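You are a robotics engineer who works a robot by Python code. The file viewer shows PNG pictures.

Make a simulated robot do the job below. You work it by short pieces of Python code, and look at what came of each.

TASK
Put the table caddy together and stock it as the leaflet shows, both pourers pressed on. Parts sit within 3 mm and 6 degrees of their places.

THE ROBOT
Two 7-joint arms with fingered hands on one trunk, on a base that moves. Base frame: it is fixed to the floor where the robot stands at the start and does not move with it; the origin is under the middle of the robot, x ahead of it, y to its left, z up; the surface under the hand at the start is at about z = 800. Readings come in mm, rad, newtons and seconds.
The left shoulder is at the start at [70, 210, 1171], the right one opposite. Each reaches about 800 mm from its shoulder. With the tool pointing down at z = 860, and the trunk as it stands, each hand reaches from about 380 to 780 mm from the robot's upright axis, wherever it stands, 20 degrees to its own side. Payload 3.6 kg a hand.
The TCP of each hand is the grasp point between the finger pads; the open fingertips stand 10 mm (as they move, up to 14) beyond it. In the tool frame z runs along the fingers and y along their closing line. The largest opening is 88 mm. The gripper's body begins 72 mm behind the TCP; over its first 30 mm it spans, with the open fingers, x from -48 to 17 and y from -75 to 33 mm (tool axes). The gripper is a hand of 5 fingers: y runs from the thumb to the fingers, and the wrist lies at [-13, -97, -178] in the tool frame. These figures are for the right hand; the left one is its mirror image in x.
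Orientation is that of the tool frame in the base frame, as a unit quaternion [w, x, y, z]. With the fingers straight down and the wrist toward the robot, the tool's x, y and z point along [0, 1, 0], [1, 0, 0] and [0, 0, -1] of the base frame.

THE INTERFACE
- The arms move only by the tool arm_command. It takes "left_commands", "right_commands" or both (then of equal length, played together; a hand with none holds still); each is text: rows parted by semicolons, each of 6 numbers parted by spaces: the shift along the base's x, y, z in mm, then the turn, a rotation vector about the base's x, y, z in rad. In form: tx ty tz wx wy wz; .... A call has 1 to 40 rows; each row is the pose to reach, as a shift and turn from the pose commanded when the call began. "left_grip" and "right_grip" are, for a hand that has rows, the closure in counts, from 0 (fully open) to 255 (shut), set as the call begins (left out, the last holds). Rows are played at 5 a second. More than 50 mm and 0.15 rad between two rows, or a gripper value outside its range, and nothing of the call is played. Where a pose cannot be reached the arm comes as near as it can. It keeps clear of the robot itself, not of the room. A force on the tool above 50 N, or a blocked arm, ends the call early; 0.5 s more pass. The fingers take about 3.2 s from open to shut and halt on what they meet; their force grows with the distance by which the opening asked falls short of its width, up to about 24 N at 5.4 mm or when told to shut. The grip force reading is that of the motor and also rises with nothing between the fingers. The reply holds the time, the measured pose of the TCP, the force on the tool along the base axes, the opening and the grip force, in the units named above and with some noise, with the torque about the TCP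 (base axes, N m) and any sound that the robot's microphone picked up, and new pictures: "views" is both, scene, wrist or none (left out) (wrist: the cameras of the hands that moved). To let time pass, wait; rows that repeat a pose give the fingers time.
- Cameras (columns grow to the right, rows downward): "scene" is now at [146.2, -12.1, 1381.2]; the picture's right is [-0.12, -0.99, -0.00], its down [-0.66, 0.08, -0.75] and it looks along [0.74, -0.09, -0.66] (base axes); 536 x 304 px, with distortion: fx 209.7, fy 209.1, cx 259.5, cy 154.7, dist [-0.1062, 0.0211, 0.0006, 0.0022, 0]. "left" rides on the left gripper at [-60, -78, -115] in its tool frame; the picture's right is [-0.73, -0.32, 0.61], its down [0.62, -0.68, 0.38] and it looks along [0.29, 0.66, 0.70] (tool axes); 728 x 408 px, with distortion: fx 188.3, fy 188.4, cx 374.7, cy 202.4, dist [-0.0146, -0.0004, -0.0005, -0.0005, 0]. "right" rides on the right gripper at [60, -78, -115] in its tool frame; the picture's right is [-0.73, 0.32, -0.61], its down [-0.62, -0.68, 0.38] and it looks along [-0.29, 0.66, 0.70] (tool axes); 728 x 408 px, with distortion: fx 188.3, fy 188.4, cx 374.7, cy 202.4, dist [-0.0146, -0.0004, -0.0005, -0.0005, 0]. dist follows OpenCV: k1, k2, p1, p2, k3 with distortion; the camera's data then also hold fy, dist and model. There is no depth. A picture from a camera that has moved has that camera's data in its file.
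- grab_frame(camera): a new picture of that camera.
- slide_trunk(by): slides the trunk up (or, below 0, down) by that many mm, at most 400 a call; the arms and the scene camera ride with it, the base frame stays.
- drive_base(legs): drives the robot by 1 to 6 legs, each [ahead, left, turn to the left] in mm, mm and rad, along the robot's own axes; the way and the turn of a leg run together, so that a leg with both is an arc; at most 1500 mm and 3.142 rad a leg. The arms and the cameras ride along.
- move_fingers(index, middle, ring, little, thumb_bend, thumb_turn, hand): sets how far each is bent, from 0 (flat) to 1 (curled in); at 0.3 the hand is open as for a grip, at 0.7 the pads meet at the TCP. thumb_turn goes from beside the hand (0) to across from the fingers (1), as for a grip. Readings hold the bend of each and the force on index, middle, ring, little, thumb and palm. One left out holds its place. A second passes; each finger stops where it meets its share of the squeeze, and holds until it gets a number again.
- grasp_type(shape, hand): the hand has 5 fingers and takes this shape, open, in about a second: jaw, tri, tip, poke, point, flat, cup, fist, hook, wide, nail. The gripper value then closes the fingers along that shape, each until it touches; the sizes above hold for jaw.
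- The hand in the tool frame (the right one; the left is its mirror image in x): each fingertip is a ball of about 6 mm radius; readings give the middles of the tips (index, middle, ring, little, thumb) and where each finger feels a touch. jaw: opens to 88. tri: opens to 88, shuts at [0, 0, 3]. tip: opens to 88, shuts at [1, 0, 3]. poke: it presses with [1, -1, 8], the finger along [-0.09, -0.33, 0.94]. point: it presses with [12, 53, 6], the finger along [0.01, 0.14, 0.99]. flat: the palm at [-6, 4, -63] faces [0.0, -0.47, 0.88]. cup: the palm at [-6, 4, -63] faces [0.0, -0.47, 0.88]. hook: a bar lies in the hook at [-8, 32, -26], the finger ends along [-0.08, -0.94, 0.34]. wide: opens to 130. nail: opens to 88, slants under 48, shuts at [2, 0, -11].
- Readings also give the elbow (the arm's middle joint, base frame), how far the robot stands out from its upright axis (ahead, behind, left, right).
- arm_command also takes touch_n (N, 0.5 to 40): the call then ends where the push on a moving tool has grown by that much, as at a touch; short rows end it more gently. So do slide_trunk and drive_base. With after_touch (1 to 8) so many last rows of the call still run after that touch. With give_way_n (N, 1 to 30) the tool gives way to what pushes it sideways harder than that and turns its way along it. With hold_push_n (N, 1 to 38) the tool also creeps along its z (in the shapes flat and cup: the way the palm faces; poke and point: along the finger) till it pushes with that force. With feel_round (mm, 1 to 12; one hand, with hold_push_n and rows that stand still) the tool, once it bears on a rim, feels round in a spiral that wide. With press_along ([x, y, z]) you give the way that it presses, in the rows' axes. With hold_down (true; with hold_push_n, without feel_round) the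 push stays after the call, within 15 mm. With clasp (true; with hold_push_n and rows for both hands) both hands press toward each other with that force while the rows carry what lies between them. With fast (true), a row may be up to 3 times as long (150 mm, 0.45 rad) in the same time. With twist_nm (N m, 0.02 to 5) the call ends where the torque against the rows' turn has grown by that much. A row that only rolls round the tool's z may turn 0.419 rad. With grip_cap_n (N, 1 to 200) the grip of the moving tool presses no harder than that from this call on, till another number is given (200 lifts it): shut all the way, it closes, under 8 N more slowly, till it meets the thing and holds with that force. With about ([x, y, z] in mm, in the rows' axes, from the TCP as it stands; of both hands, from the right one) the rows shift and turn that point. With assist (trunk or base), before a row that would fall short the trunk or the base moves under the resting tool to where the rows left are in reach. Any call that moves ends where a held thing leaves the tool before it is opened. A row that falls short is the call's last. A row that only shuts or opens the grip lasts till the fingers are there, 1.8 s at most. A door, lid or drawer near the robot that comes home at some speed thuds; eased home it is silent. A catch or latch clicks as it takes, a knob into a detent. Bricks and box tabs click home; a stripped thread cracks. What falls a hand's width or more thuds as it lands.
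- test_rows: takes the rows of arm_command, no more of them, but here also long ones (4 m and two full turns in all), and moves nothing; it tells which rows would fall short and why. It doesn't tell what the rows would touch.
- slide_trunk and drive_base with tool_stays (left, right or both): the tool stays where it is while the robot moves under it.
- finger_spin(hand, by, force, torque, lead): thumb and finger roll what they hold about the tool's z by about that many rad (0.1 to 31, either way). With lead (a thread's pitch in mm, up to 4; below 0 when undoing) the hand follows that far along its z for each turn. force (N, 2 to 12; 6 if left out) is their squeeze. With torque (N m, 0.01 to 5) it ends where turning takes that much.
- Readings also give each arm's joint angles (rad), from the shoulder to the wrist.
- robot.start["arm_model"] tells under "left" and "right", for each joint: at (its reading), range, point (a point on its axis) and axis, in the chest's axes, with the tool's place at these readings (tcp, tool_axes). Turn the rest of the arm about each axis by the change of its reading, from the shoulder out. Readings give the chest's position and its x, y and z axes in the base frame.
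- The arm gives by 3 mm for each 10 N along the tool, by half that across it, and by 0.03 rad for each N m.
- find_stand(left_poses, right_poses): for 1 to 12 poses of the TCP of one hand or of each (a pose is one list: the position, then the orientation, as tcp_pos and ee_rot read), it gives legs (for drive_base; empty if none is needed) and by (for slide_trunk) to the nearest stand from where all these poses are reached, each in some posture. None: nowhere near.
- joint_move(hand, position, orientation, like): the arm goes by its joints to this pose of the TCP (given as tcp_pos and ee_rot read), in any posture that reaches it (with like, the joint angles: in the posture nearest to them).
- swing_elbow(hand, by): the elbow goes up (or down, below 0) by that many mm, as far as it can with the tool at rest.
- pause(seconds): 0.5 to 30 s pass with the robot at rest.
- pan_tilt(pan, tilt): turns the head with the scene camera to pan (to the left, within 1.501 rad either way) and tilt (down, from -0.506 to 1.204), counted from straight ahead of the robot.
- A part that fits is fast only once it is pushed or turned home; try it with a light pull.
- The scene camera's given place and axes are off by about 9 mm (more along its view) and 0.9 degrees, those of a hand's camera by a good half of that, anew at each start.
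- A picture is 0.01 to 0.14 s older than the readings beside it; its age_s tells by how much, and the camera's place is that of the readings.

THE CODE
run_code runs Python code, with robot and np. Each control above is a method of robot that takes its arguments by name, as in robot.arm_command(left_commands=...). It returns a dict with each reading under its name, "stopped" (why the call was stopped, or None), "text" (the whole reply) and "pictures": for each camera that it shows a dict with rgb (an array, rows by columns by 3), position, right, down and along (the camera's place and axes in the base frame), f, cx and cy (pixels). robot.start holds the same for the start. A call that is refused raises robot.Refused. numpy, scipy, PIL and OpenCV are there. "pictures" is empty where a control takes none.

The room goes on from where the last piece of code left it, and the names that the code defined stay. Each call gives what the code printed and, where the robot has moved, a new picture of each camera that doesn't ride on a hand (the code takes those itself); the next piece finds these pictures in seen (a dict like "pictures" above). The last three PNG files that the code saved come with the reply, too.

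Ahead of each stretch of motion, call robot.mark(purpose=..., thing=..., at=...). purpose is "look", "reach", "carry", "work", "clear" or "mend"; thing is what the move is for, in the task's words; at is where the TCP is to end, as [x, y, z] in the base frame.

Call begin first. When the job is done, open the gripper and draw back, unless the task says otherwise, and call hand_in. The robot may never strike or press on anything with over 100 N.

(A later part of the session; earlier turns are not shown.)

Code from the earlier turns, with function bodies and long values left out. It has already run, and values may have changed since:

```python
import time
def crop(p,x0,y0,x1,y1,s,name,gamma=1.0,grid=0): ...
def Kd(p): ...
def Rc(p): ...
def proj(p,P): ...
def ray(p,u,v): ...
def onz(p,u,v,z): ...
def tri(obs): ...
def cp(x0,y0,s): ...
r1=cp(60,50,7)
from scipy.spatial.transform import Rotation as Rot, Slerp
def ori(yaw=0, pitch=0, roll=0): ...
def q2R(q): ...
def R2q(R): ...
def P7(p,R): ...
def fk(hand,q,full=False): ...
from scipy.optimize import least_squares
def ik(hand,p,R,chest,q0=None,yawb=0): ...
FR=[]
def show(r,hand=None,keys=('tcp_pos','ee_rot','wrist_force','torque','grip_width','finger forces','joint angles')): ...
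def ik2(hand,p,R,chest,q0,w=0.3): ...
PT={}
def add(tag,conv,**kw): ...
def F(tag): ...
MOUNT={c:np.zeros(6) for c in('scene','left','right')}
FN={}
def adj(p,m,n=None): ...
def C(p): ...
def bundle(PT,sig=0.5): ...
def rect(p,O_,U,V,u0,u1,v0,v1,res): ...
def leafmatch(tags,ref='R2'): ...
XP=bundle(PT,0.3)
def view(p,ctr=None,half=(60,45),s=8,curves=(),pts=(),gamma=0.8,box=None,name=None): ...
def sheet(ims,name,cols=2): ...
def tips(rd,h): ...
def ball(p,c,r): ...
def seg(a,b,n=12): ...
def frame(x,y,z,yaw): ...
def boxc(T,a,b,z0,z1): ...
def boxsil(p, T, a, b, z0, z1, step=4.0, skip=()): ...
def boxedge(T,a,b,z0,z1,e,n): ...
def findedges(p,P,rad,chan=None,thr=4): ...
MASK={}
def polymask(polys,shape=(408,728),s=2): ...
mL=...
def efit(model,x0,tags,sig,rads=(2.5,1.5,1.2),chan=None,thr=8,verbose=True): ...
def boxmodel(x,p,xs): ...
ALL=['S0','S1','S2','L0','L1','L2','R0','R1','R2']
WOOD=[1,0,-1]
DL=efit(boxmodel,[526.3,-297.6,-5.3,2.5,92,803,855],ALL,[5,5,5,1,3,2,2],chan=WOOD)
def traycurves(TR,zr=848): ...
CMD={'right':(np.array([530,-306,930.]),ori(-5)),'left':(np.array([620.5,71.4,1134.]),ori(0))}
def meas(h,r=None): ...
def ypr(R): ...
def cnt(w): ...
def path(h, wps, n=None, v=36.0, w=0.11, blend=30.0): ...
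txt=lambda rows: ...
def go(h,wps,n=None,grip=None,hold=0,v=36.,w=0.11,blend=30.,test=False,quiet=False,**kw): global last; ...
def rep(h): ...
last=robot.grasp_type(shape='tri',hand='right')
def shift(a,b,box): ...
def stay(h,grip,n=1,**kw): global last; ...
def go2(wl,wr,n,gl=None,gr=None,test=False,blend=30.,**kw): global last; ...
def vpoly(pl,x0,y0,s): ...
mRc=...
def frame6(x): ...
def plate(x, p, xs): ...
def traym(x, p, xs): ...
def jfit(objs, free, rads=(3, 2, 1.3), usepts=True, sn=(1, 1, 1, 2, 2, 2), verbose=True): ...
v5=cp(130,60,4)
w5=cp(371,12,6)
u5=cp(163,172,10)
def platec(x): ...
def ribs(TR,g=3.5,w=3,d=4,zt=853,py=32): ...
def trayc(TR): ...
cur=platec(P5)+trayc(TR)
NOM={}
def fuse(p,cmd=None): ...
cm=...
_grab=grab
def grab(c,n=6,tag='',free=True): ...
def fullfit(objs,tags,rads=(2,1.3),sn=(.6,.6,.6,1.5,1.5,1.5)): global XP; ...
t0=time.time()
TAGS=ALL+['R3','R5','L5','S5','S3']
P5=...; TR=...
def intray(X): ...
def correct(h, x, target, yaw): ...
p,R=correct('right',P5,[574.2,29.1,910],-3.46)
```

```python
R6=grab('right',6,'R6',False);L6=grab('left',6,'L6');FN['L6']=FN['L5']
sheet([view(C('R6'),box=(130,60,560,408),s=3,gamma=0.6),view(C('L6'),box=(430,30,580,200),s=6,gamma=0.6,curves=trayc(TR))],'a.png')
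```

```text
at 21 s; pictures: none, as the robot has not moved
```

View /workdir/runs/start0/a.png

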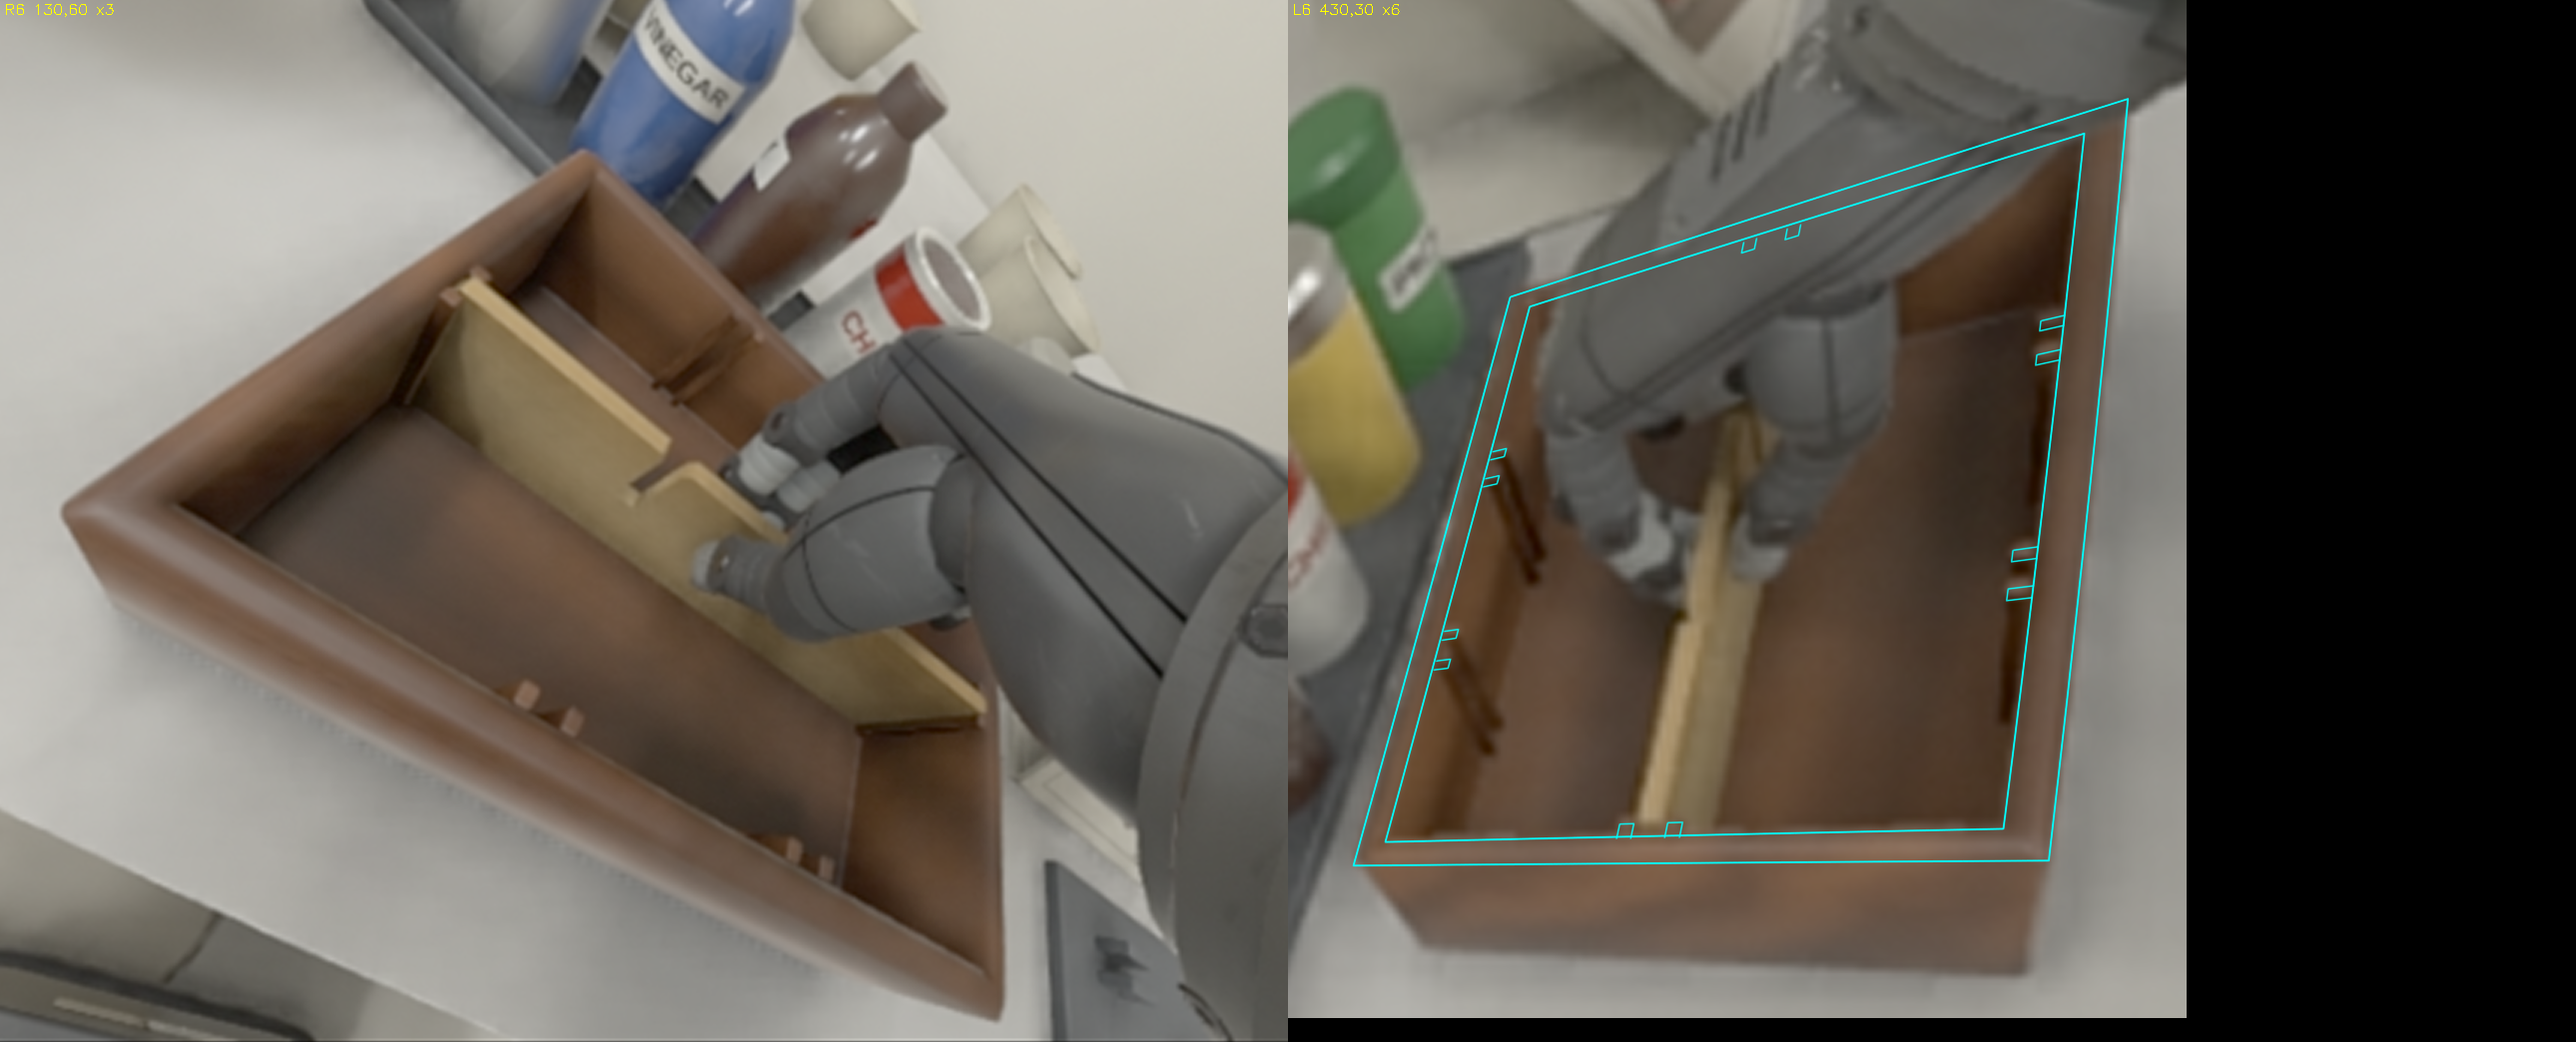

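```python
CMD['right']=(np.array([p[0],p[1],841.5]),R)
def go(h,wps,n=None,grip=None,hold=0,pre=0,v=36.,w=0.11,blend=30.,test=False,quiet=False,**kw):
    global last
    rows,end=path(h,wps,n,v,w,blend);p0,R0_=CMD[h]
    rows=np.vstack([np.zeros((pre,6)),rows]+[rows[-1:]]*hold)
    a={h+'_commands':txt(rows)}
    if test: print(len(rows),robot.test_rows(**a)['text']);return
    if grip is not None: a[h+'_grip']=grip
    last=robot.arm_command(**a,**kw)
    CMD[h]=end
    if any(k in kw for k in('hold_push_n','give_way_n')): CMD[h]=(meas(h)[0],end[1])
    elif last['stopped']:
        Y=np.vstack([np.zeros(6),rows]);u=np.linspace(0,len(rows),200*len(rows));D=np.array([np.interp(u,np.arange(len(Y)),Y[:,k]) for k in range(6)]).T
        pm,Rm=meas(h);k=np.argmin(np.linalg.norm(D[:,:3]-(pm-p0),axis=1)+100*np.linalg.norm(D[:,3:]-(Rm*R0_.inv()).as_rotvec(),axis=1))
        CMD[h]=(p0+D[k,:3],Rot.from_rotvec(D[k,3:])*R0_)
        if np.linalg.norm(CMD[h][0]-pm)>4: CMD[h]=(pm,Rm)
    if not quiet: rep(h)
    return last
def rep(h):
    r=last;p,R=meas(h)
    print(h,'stopped:',r['stopped'],'t',r['time'],'pos',p,'ypr',ypr(R),'| cmd',CMD[h][0],ypr(CMD[h][1]))
    print('   ',{k[len(h)+1:]:v for k,v in r.items() if k.startswith(h+'_') and k[len(h)+1:] not in('tcp_pos','ee_rot','bend','shape')})
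    ex={k:v for k,v in r.items() if not k.startswith(('left','right','stopped')) and k not in('pictures','text','time','stands out','chest axes','head pan, tilt','trunk travel left (down, up)','robot x, y, heading')}
    print('   ',ex)
D1=efit(boxmodel,[508,-509,-5,2.5,60.5,806,855],['S0','S1','R1','R2'],[5,5,5,1,3,2,2],chan=WOOD)
D2=efit(boxmodel,[458,-505,-5,2.5,60.5,806,855],['S0','S1','S2','R0','R1','R2'],[5,5,5,1,3,2,2],chan=WOOD)
DL=efit(boxmodel,DL,ALL,[5,5,5,1,3,2,2],chan=WOOD)
g2=frame(D2[0],D2[1],0,D2[2])([-0.5,-25,841]);print(g2)
w=[(CMD['right'][0]+[0,0,75],None),([g2[0],g2[1],915],ori(-4.8,2.5)),(g2,None)]
go('right',w,pre=3,test=True)
```

```text
[ 507.33 -509.94   -4.96    2.98   60.72  808.54  855.27] {'S0': (62, 0.14), 'S1': (66, 0.25), 'R1': (70, 0.2), 'R2': (55, 0.2)}
[ 457.48 -506.33   -4.88    3.01   60.52  808.89  854.93] {'S0': (64, 0.15), 'S1': (70, 0.15), 'S2': (70, 0.14), 'R0': (33, 0.22), 'R1': (69, 0.31), 'R2': (66, 0.29)}
[ 524.84 -300.19   -4.92    2.74   93.08  806.77  855.81] {'S0': (86, 0.13), 'S1': (88, 0.07), 'S2': (84, 0.07), 'L0': (69, 0.19), 'L1': (18, 0.06), 'L2': (19, 0.06), 'R0': (88, 0.07), 'R1': (96, 0.08), 'R2': (60, 0.31)}
[ 454.85 -531.2   841.  ]
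27 every row is in reach
right fingertips at the last pose, as now bent (base frame): [[462.0, -525.0, 838.0], [460.0, -539.0, 839.0], [447.0, -552.0, 896.0], [445.0, -561.0, 900.0], [450.0, -531.0, 839.0]]
at 21 s; pictures: scene
```

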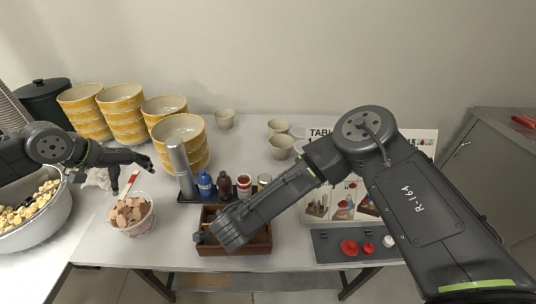

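```python
def mark(purpose,thing,at): robot.mark(purpose=purpose,thing=thing,at=[float(v) for v in at])
mark('clear','long divider',CMD['right'][0])
stay('right',cnt(22))
mark('reach','short divider',g2)
go('right',w,blend=35)
S7=grab('scene',8,'S7');R7=grab('right',6,'R7');L7=grab('left',8,'L7');FN['L7']=FN['L5']
cur=boxc(frame(D2[0],D2[1],0,D2[2]),2.5,60.5,805,855)
view(C('R7'),box=(200,100,520,360),s=4,curves=cur+[ball(C('R7'),c,6) for c in tips(last,'right')],gamma=0.6,name='a.png')
sheet([view(C('L7'),box=(430,30,580,200),s=6,gamma=0.6,curves=trayc(TR)),view(C('S7'),[574,30,840],(45,50),10,gamma=0.6,curves=trayc(TR))],'b.png')
```

```text
right stopped: None t 22.3 pos [573.6  28.9 841.3] ypr [-3.64  2.36 -0.17] | cmd [573.11  30.34 841.5 ] [-3.62  2.63 -0.09]
    {'wrist_force': [-0.3, -0.6, 0.5], 'mean force': [0.16, -0.31, 0.14], 'torque': [0.0, -0.02, -0.01], 'grip_width': 22.3, 'finger_force': 0.0, 'finger forces': [0.1, 0.0, 0.1, 0.0, 0.1, 0.1], 'fingertips': [[6.9, 16.1, 3.6], [-7.4, 17.2, 2.8], [-20.7, -6.0, -47.5], [-30.9, -6.2, -52.7], [-0.2, -18.2, 2.5]], 'joint angles': [1.695, 0.119, -2.224, 1.934, 0.759, -1.26, 2.204], 'elbow': [492.0, -209.8, 1194.7]}
    {'chest position': [118.5, 16.5, 1172.0]}
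right stopped: None t 28.3 pos [ 454.6 -531.1  840.4] ypr [-4.7   2.35  0.02] | cmd [ 454.85 -531.2   841.  ] [-4.8  2.5  0. ]
    {'wrist_force': [0.0, -0.3, 0.3], 'torque': [-0.03, -0.01, 0.01], 'grip_width': 22.4, 'finger_force': 0.0, 'finger forces': [0.1, 0.0, 0.1, 0.0, 0.0, 0.1], 'fingertips': [[6.9, 16.1, 3.6], [-7.4, 17.2, 2.8], [-20.7, -6.0, -47.5], [-30.9, -6.2, -52.7], [0.4, -17.7, 3.0]], 'joint angles': [1.695, 1.97, -2.161, 1.841, 1.372, -0.442, 0.017], 'elbow': [90.1, -486.2, 1141.3]}
    {'chest position': [117.6, 14.4, 1172.9]}
at 28 s; pictures: scene, a.png, b.png
```

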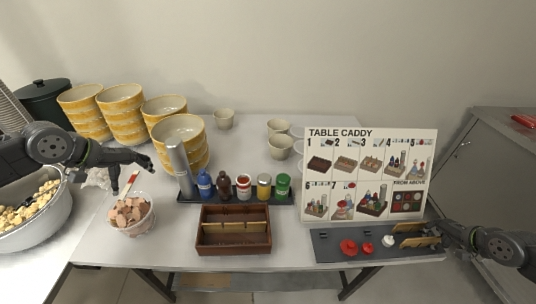

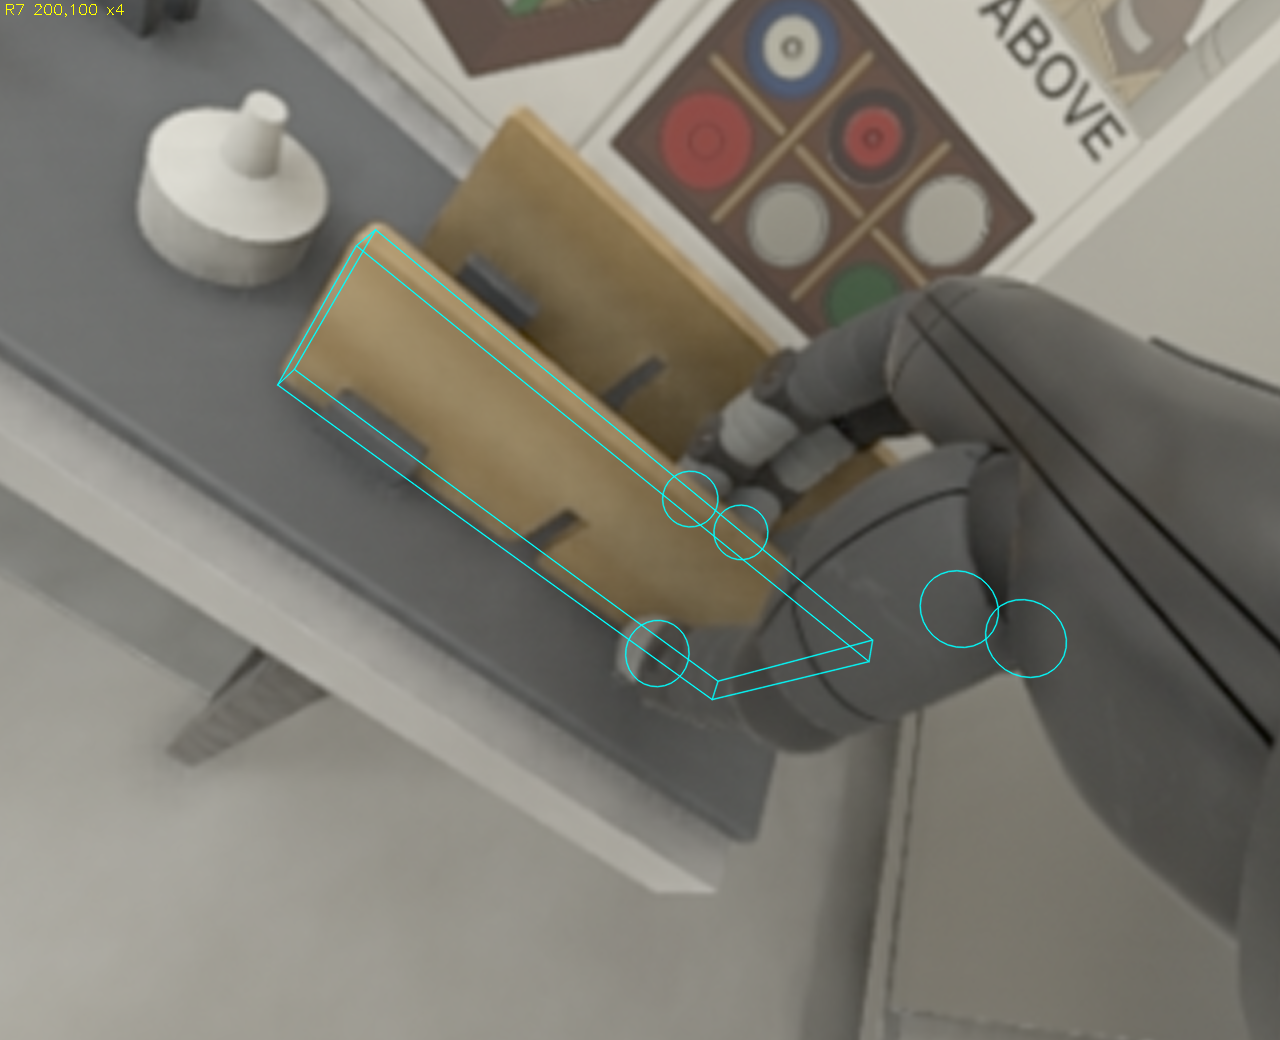

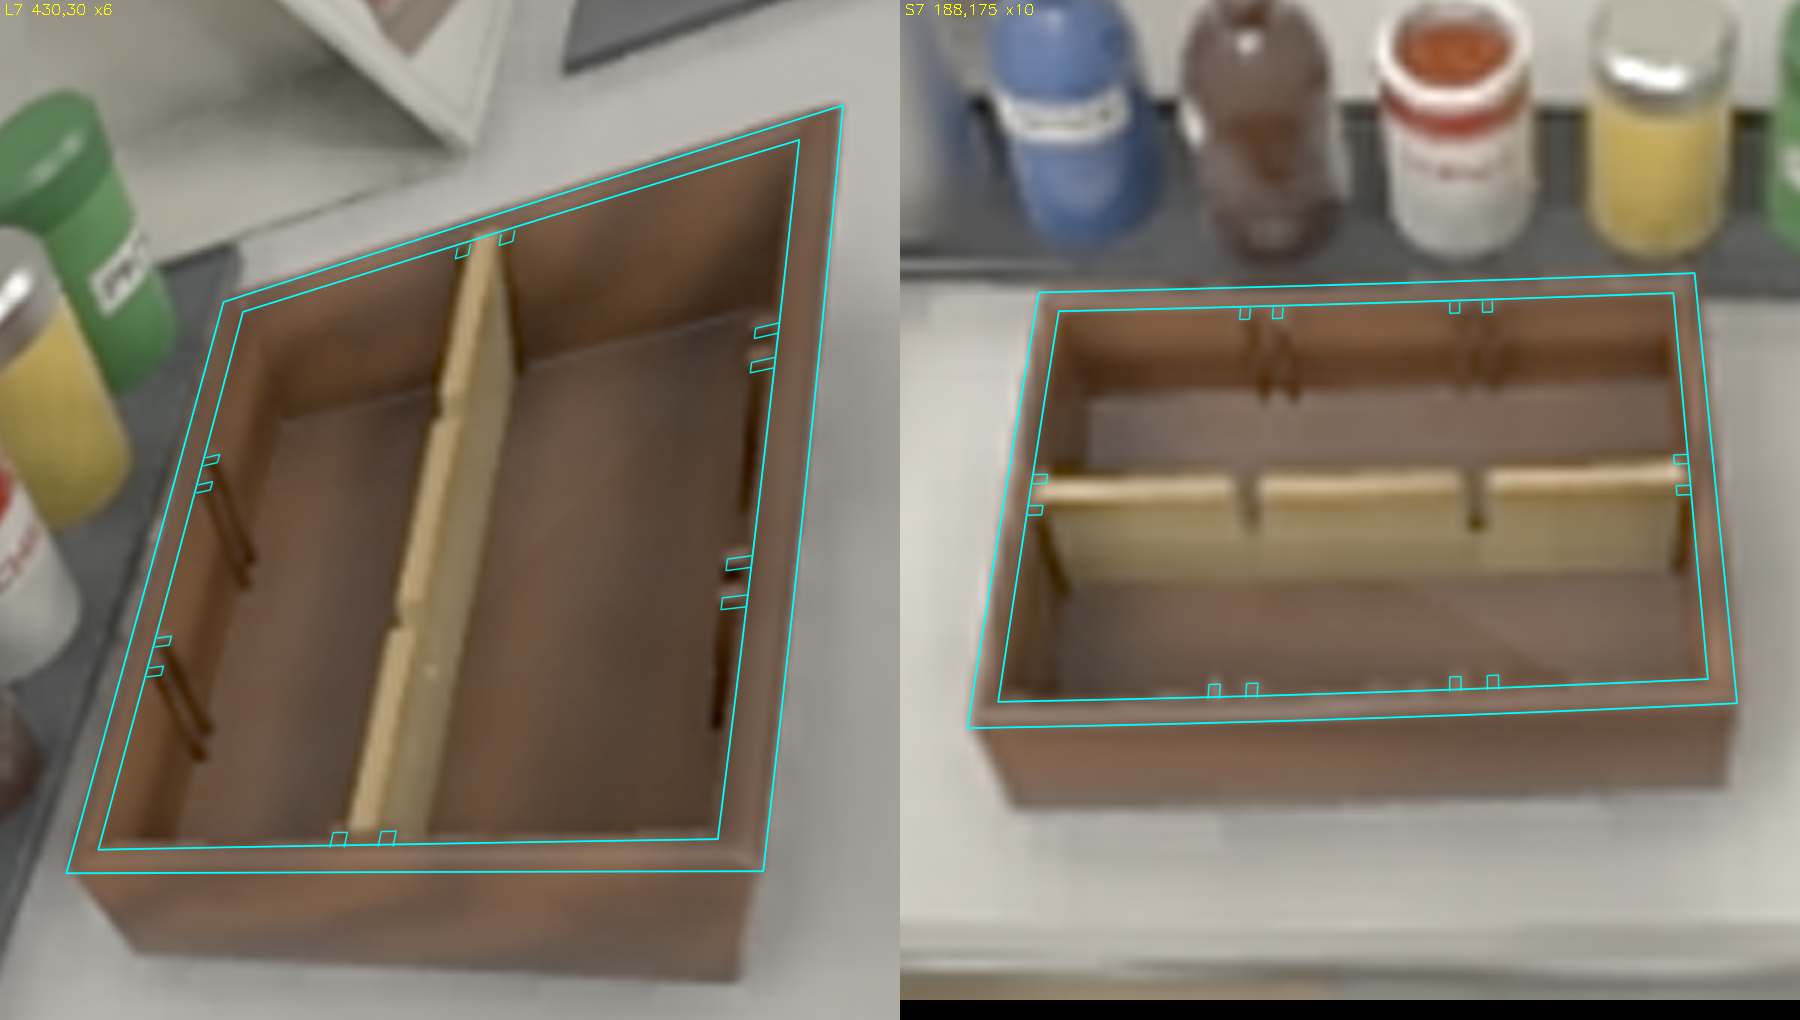

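```python
stay('right',255)
R8=grab('right',6,'R8')
TT=frame(TR[0],TR[1],0,TR[2])
h1=TT([25,31.3,902])
w=[(g2+[0,0,85],None),(h1+[-8,-50,28],ori(TR[2]+90,2.5)),(h1,None)]
go('right',w,test=True)
```

```text
right stopped: None t 30.4 pos [ 454.7 -531.1  840.4] ypr [-4.78  2.27  0.09] | cmd [ 454.85 -531.2   841.  ] [-4.8  2.5  0. ]
    {'wrist_force': [1.1, -0.3, 0.9], 'mean force': [0.41, -0.09, 0.2], 'torque': [0.01, -0.03, -0.07], 'grip_width': 0.3, 'finger_force': 23.9, 'finger forces': [12.9, 9.7, 0.0, 0.0, 21.9, 0.0], 'fingertips': [[8.5, 4.7, 3.6], [-5.1, 5.2, 2.8], [-20.5, -5.7, -52.0], [-30.6, -5.5, -56.7], [0.0, -7.0, 1.5]], 'touch': [[7.9, 2.0, 3.7], [-6.4, 1.4, 3.0], None, None, [0.2, -3.2, 2.3]], 'joint angles': [1.695, 1.972, -2.161, 1.841, 1.37, -0.442, 0.021], 'elbow': [90.1, -486.2, 1141.3]}
    {'chest position': [117.7, 14.3, 1172.9]}
23 every row is in reach
right fingertips at the last pose, as now bent (base frame): [[593.0, 65.0, 898.0], [607.0, 64.0, 899.0], [622.0, 50.0, 953.0], [631.0, 49.0, 958.0], [601.0, 52.0, 900.0]]
at 30 s; pictures: scene
```

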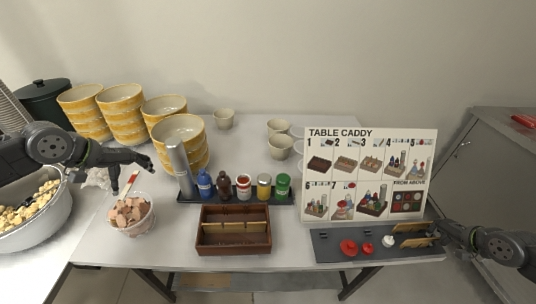

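```python
mark('carry','short divider',h1-[0,0,61])
go('right',w)
S9=grab('scene',8,'S9');R9=grab('right',8,'R9');L9=grab('left',8,'L9')
x9=np.r_[TT([0,31.3,916]),TR[2]+90,0,0,2.7,60.5,50]
view(C('R9'),box=(100,60,560,408),s=3.5,gamma=0.6,name='a.png',curves=platec(x9)+trayc(TR))
sheet([view(C('L9'),box=(420,20,580,200),s=6,gamma=0.6,curves=platec(x9)+trayc(TR)),view(C('S9'),box=(185,165,285,270),s=10,gamma=0.6,curves=platec(x9)+trayc(TR))],'b.png')
```

```text
right stopped: None t 36.3 pos [600.9  58.1 900.6] ypr [86.21  2.52  0.2 ] | cmd [601.05  59.23 902.  ] [86.54  2.5   0.  ]
    {'wrist_force': [0.9, -0.4, -0.2], 'torque': [-0.02, 0.01, 0.0], 'grip_width': 0.3, 'finger_force': 24.8, 'finger forces': [12.9, 11.0, 0.0, 0.0, 24.1, 0.0], 'fingertips': [[8.4, 4.8, 3.8], [-7.8, 4.7, 3.0], [-21.5, -3.2, -54.7], [-30.8, -4.0, -60.0], [-1.4, -7.2, 2.2]], 'touch': [[8.0, 0.6, 4.6], [-7.9, 2.1, 2.9], None, None, [0.4, -4.1, 2.3]], 'joint angles': [1.51, 0.435, -1.792, 1.614, 1.822, -0.684, -0.496], 'elbow': [475.1, -299.1, 1147.2]}
    {'chest position': [118.2, 16.2, 1172.7]}
at 36 s; pictures: scene, a.png, b.png
```

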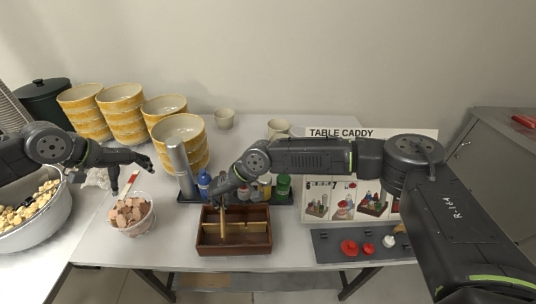

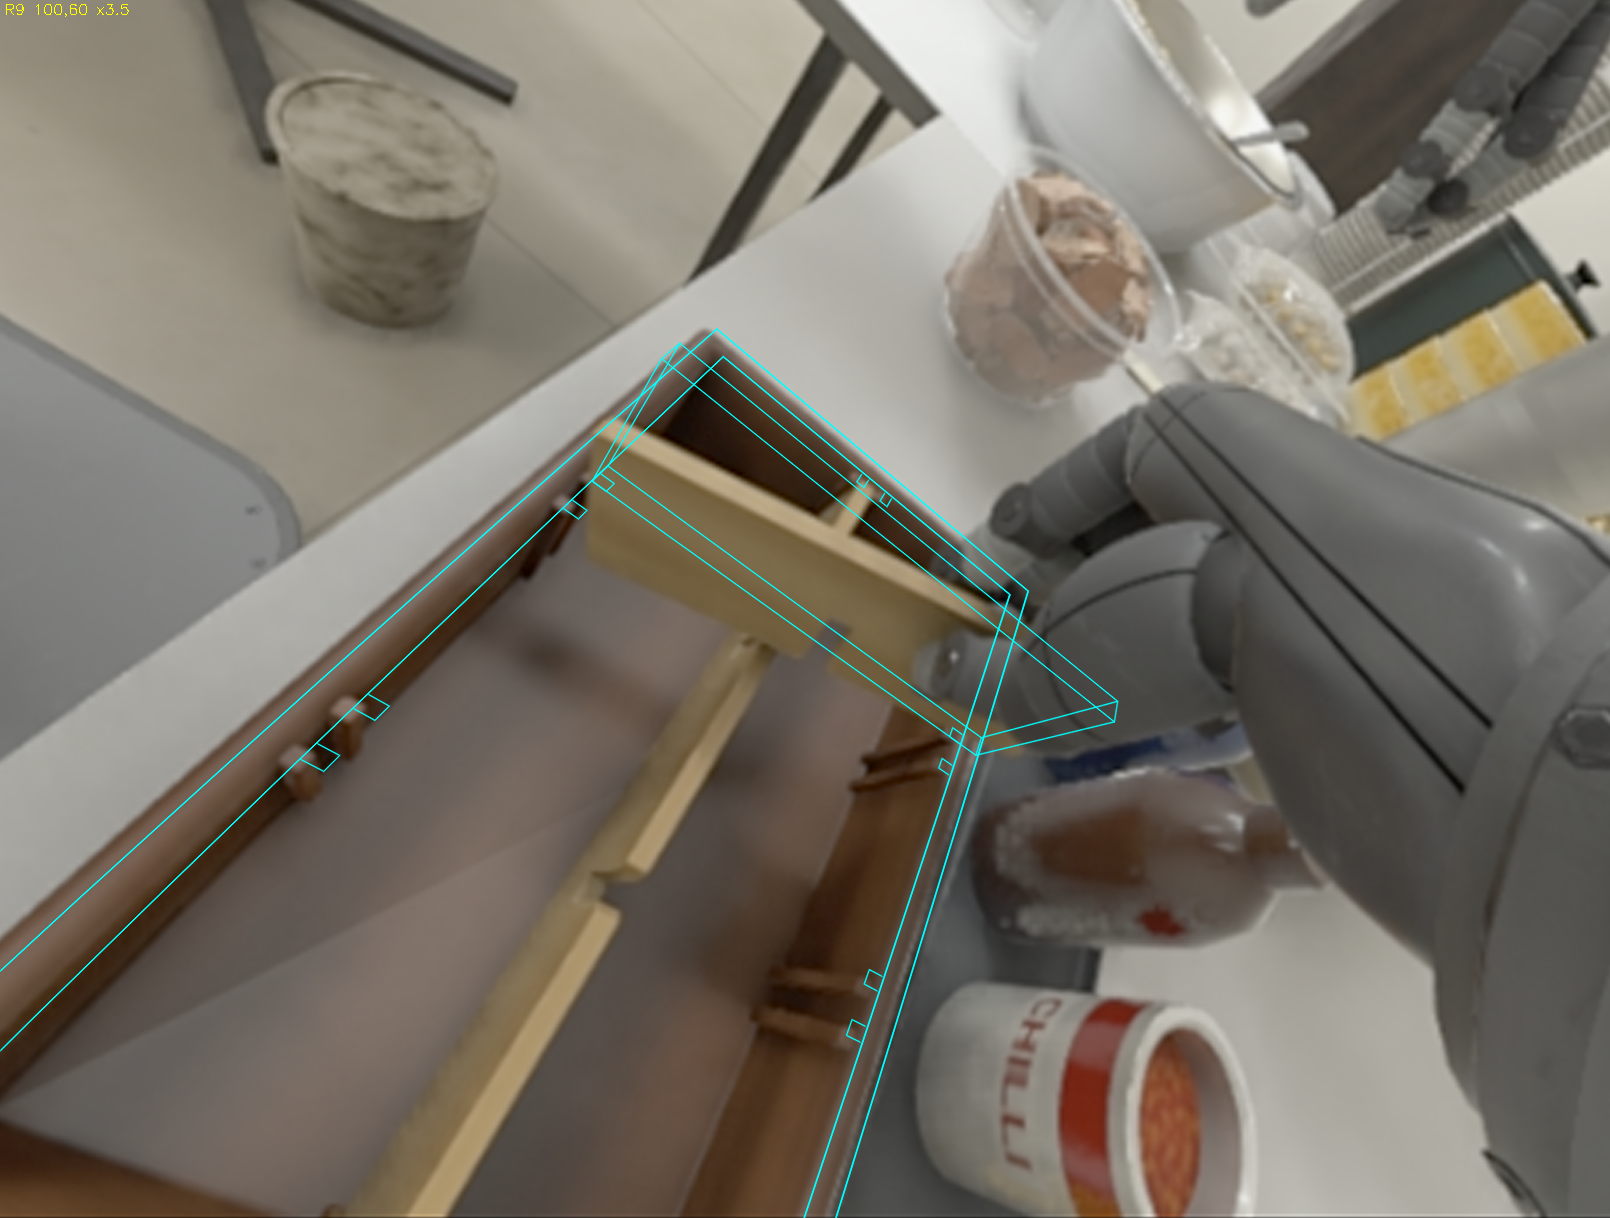

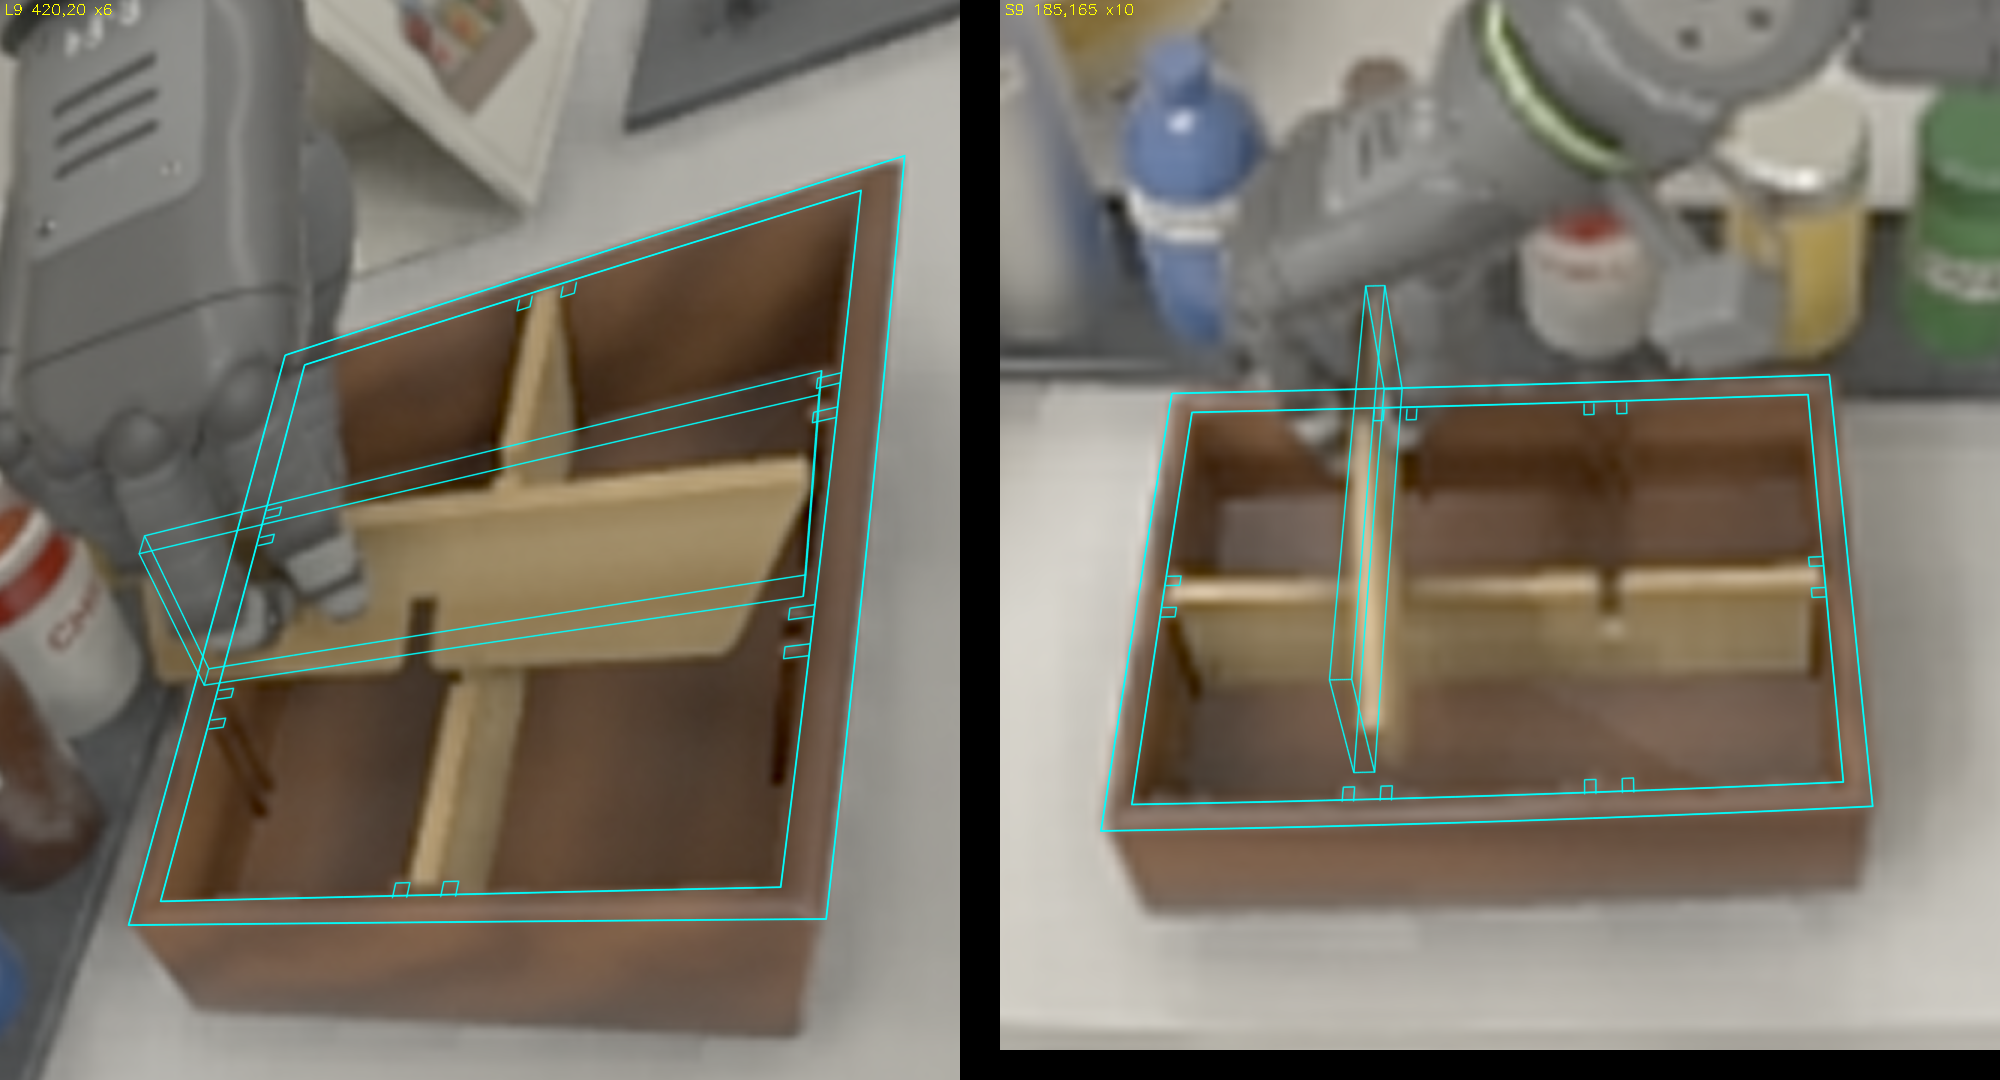

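```python
v9=cp(100,60,3.5);w9=cp(420,20,6);u9=lambda X,Y:cp(185,165,10)(X-1000,Y)
add('R9',v9,ribF2=(563,505),ribF3=(345,708),ribF4=(297,757),ribL1=(855,478),chilli=(1184,1135))
MASK['R9']=mRc
MASK['L9']=mL|polymask([vpoly([(0,0),(300,0),(355,200),(335,400),(370,600),(330,620),(280,620),(250,655),(180,640),(80,520),(0,470)],420,20,6)])
MASK['S9']=polymask([vpoly([(480,0),(850,0),(700,130),(790,330),(670,370),(520,270),(430,440),(330,475),(230,330),(230,200)],185,165,10)],(304,536))
MASK['L7']=mL
leafmatch(['S7','S9'])
jfit([dict(model=traym,x=TR,sig=[.01]*8,tags=['R9','L9','S9','L7','S7'])],['R9','L9','S9','L7','S7'],rads=(5,3,1.5),sn=(2,2,2,3,3,3))
TAGS+=['R9','L9','S9','S7','L7']
TR,P5=fullfit([dict(model=traym,x=TR,sig=[9,9,5,3,3,9,9,2],tags=ALL+['R5','L5','S5','R9','L9','S9','L7','S7']),dict(model=plate,x=P5,sig=[9,9,9,5,5,5,.5,2,3],tags=['R5','L5','S5'],chan=[0.3,1,-0.9])],TAGS)
for k in XP:
    if k.startswith('rib'): print(k,intray(XP[k]))
a=tri([(C('R9'),*v9(602,428)),(C('L9'),*w9(808,470)),(C('S9'),*u9(1372,728))]);print(a)
b=tri([(C('R9'),*v9(595,550)),(C('L9'),*w9(733,645)),(C('S9'),*u9(1397,757))]);print(b)
```

```text
{'S7': 44, 'S9': 16}
[574.21  29.49  -3.46  69.43 101.21 798.37 853.91   7.14]
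{'R9': [0.1, 1.8, 2.3, 7.7, 11.4, 1.7], 'L9': [-0.1, 0.5, -0.9, -2.3, 0.5, -3.0], 'S9': [-3.6, -1.7, -0.9, -1.5, 4.8, -0.3], 'L7': [-0.5, 1.1, -0.2, -1.9, 2.2, -2.5], 'S7': [-0.5, -1.8, -0.7, -1.8, 1.0, 3.0]}
{(0, 'R9'): (78, 0.05), (0, 'L9'): (144, 0.13), (0, 'S9'): (147, 0.22), (0, 'L7'): (168, 0.18), (0, 'S7'): (172, 0.21), ('p', 'R9'): (10, 1.59), ('p', 'S9'): (32, 0.14), ('p', 'S7'): (88, 0.19)}
scene [  6.48  -3.86  -8.67  -0.99   7.53 -14.12]
left [ 7.34 -2.36  2.05  0.02  3.9   4.38]
right [-0.31 -3.43 -2.41  1.72  0.48 -6.08]
S0 [-0.07 -0.02 -0.39  0.04  0.29 -0.64] 0.16
S1 [ 0.07  0.16  0.15 -0.42  0.22 -0.33] 0.21
S2 [-0.08  0.17  0.02 -0.06  0.2  -0.69] 0.22
L0 [-0.19  0.2  -0.71 -0.85 -0.56  1.11] 0.18
L1 [ 0.72 -0.11  0.58  0.99  0.45  0.64] 0.19
L2 [0.25 0.14 0.11 0.23 1.2  1.22] 0.09
R0 [ 0.18 -0.29 -0.64  1.23  0.46 -0.01] 0.25
R1 [ 0.08 -0.08  0.33  0.14  0.75 -1.45] 0.24
R2 [ 0.91 -0.08  0.16 -1.68 -1.52  0.2 ] 0.25
R3 [-0.72 -0.58 -0.55  0.85  0.33  0.92] 0.18
R5 [-0.18  0.59 -0.27 -1.93 -0.44 -0.48] 0.25
L5 [-0.07 -0.64  0.14  0.6  -0.24 -1.29] 0.22
S5 [ 0.15  0.14  0.63 -0.01 -0.78 -0.72] 0.26
S3 [-0.02  0.01  0.26  0.11 -0.65 -0.04] 0.1
R9 [-0.28  0.3   0.93  1.55  0.46  0.26] 0.21
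L9 [-0.19 -0.02 -0.09 -0.21 -0.3  -0.99] 0.16
S9 [-0.2  -0.32 -0.68  0.31  0.55  0.55] 0.28
S7 [ 0.25 -0.19 -0.06  0.01  0.38  1.48] 0.38
L7 [-0.23  0.34  0.02 -0.74 -0.19 -0.29] 0.18
[573.62  27.41  -3.38  69.5  101.29 797.68 853.59   7.07]
[574.97  26.4  917.24  -3.14   2.47   0.11   2.86  92.37  50.03]
ribF1 [-60.17  36.6  853.41]
ribF2 [-60.24  27.33 854.29]
ribF3 [-60.22 -26.86 854.88]
ribF4 [-59.81 -36.1  855.18]
ribL1 [ -5.41  92.09 853.75]
ribB1 [ 60.64  36.25 851.51]
ribB2 [ 60.25  26.93 852.38]
(array([515.07,  57.85, 891.47]), [array([-0.6,  0.2]), array([0.3, 0.1]), array([-0.1, -0.2])])
(array([527.02,  56.99, 845.86]), [array([0.1, 0.3]), array([-1.1, -0.6]), array([-0.3,  0.6])])
at 36 s; pictures: none, as the robot has not moved
```

```python
x=np.r_[a[0]+60.5*np.array([np.cos(.256),-0.03,np.sin(.256)]),88.5,0,-14.7,2.7,60.5,50]
P9,=jfit([dict(model=plate,x=x,sig=[5,5,5,5,5,5,.3,1,1],tags=['R9','L9','S9'],chan=[0.3,1,-0.9])],[],rads=(5,3,2,1.3))
R9b=grab('right',4,'R9b');print(np.abs(R9b['rgb']-R9['rgb'])[170:280,260:390].mean())
sheet([view(C(t),box=(240,130,440,300),s=4,gamma=0.6,curves=platec(P9) if t=='R9' else []) for t in('R7','R8','R9')]+[view(C('L9'),box=(425,70,585,170),s=5,gamma=0.6,curves=platec(P9))],'a9.png')
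```

```text
[573.96  59.29 907.28  90.33   2.18 -13.94   2.58  61.13  49.96]
{}
{(0, 'R9'): (41, 0.14), (0, 'L9'): (59, 0.13), (0, 'S9'): (32, 0.2)}
3.8872318
at 36 s; pictures: a9.png
```

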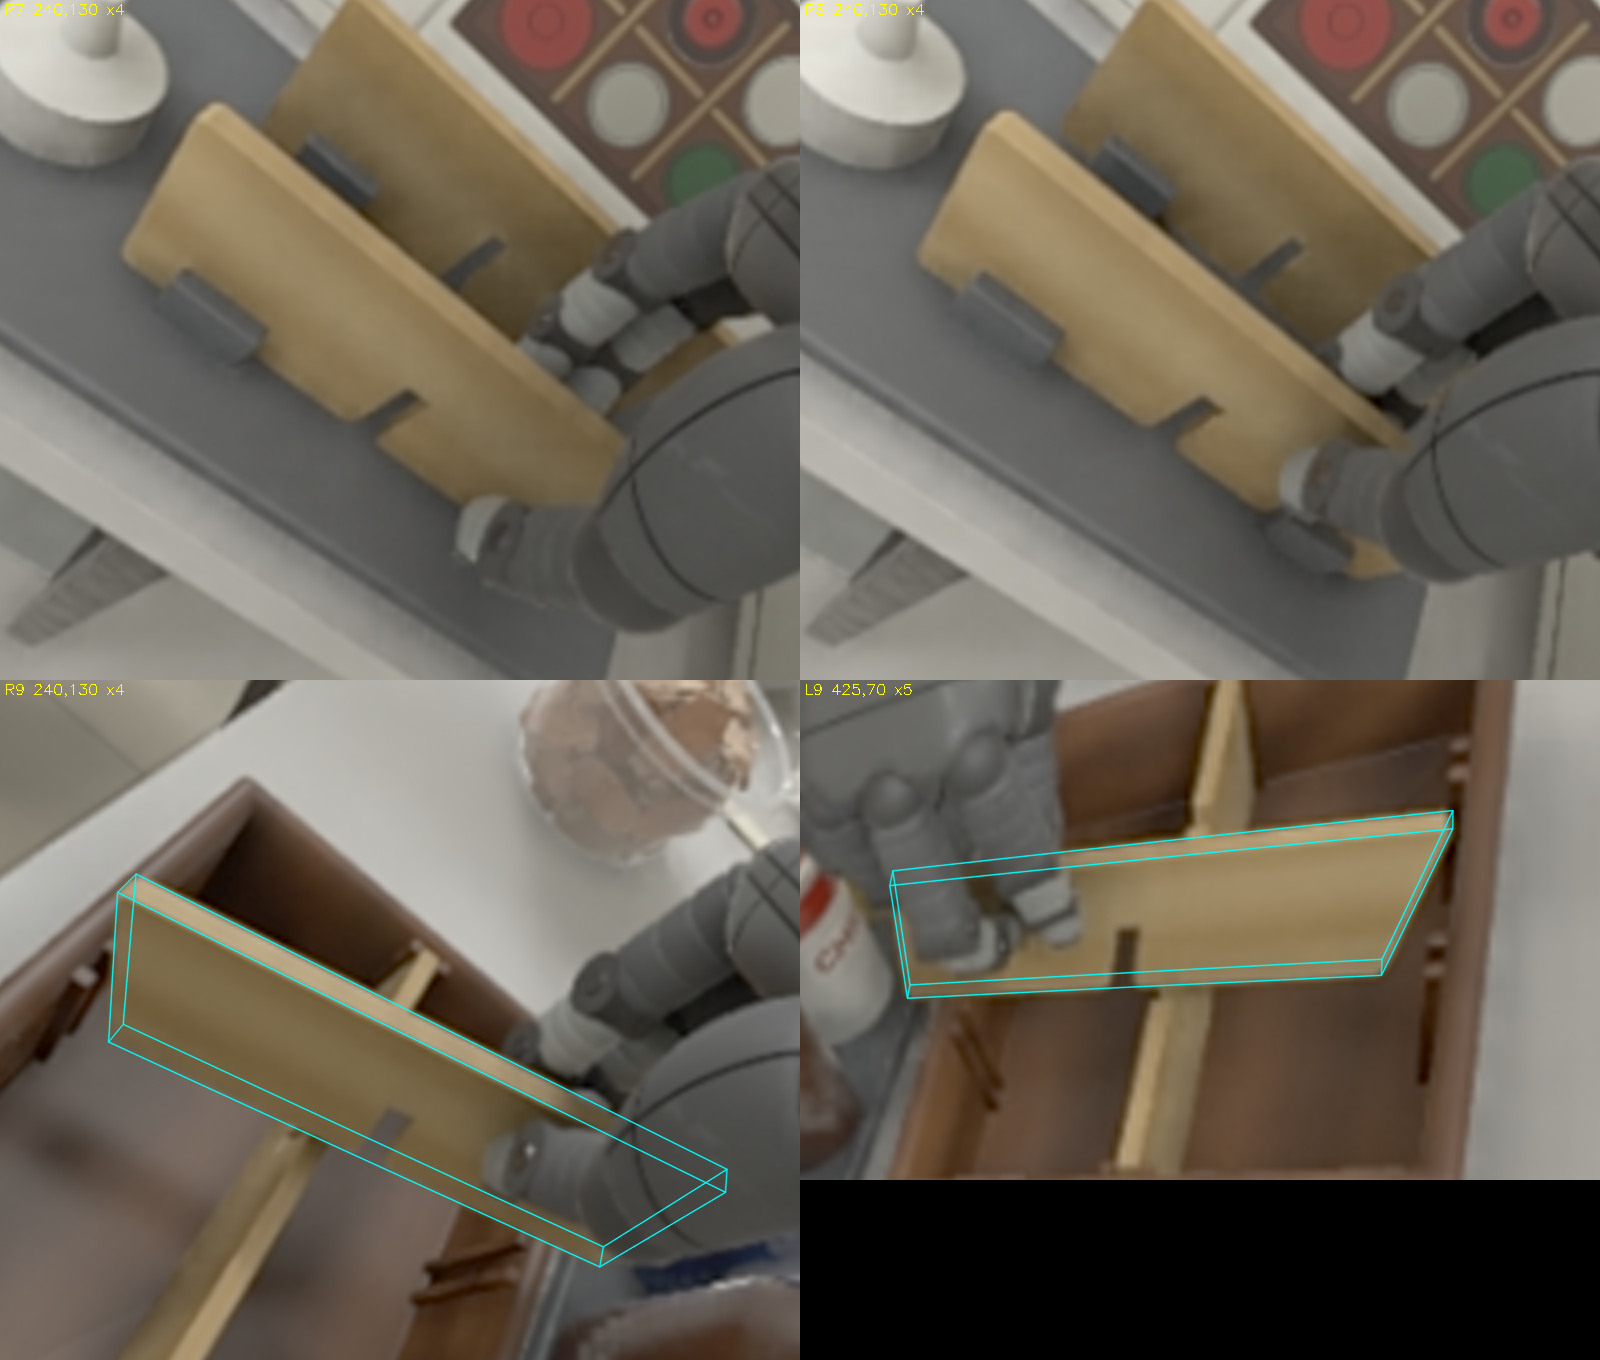

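```python
TT=frame(TR[0],TR[1],0,TR[2])
p,R=correct('right',P9,TT([0,31.7,911]),TR[2]+90);print(p,ypr(R))
go('right',[(p,R),(p-[0,0,58],None)],test=True)
mark('carry','short divider',p-[0,0,57])
go('right',[(p,R)],n=5)
S10=grab('scene',8,'S10');R10=grab('right',8,'R10');L10=grab('left',8,'L10')
MASK['R10']=mRc;MASK['L10']=MASK['L9'];MASK['S10']=MASK['S9']
tg=['R10','L10','S10']
jfit([dict(model=traym,x=TR,sig=[.01]*8,tags=tg)],tg,rads=(3,2,1.3),sn=(.8,.8,.8,2,2,2))
P10,=jfit([dict(model=plate,x=np.r_[TT([0,31.7,911]),TR[2]+90,0,0,2.6,61,50],sig=[5,5,5,5,5,5,.2,.5,.5],tags=tg,chan=[0.3,1,-0.9])],[],rads=(5,3,2,1.3))
print(intray(P10[:3]),P10[3]-90-TR[2])
cur=platec(P10)+trayc(TR)
view(C('R10'),box=(180,100,480,360),s=5,gamma=0.6,name='a.png',curves=cur)
sheet([view(C('L10'),box=(420,20,580,200),s=6,gamma=0.6,curves=cur),view(C('S10'),box=(185,165,285,270),s=10,gamma=0.6,curves=cur)],'b.png')
```

```text
[600.46  57.56 899.35] [81.81  3.62 14.08]
7 every row is in reach
right fingertips at the last pose, as now bent (base frame): [[592.0, 63.0, 840.0], [608.0, 62.0, 837.0], [634.0, 46.0, 889.0], [644.0, 44.0, 892.0], [600.0, 51.0, 839.0]]
right stopped: None t 38.1 pos [600.7  57.6 899.2] ypr [81.58  3.59 14.09] | cmd [600.46  57.56 899.35] [81.81  3.62 14.08]
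    {'wrist_force': [0.1, -0.3, -0.1], 'torque': [0.01, 0.03, -0.02], 'grip_width': 0.3, 'finger_force': 23.8, 'finger forces': [12.9, 11.1, 0.0, 0.0, 23.9, 0.0], 'fingertips': [[8.4, 4.8, 3.8], [-7.8, 4.7, 3.0], [-21.5, -3.2, -54.7], [-30.8, -4.0, -60.0], [-1.4, -7.2, 2.2]], 'touch': [[7.9, 1.2, 2.8], [-7.6, 1.6, 2.4], None, None, [0.4, -3.4, 3.1]], 'joint angles': [1.429, 0.415, -1.712, 1.463, 2.053, -0.822, -0.572], 'elbow': [472.9, -293.4, 1127.9]}
    {'chest position': [118.3, 16.2, 1173.2]}
[573.62  27.41  -3.38  69.5  101.29 797.68 853.59   7.07]
{'R10': [-0.3, 0.1, 0.1, -0.8, 0.3, 1.3], 'L10': [-0.2, 0.0, -0.1, -0.8, 0.3, -2.1], 'S10': [-0.4, -0.3, 1.0, -0.7, -0.8, 0.2]}
{(0, 'R10'): (66, 0.06), (0, 'L10'): (143, 0.15), (0, 'S10'): (154, 0.2)}
[575.57  58.51 912.22  86.63   0.18  -0.03   2.54  61.27  50.07]
{}
{(0, 'R10'): (43, 0.08), (0, 'L10'): (63, 0.07), (0, 'S10'): (36, 0.12)}
[  0.12  31.16 912.22] 0.0032641907740051934
at 38 s; pictures: scene, a.png, b.png
```

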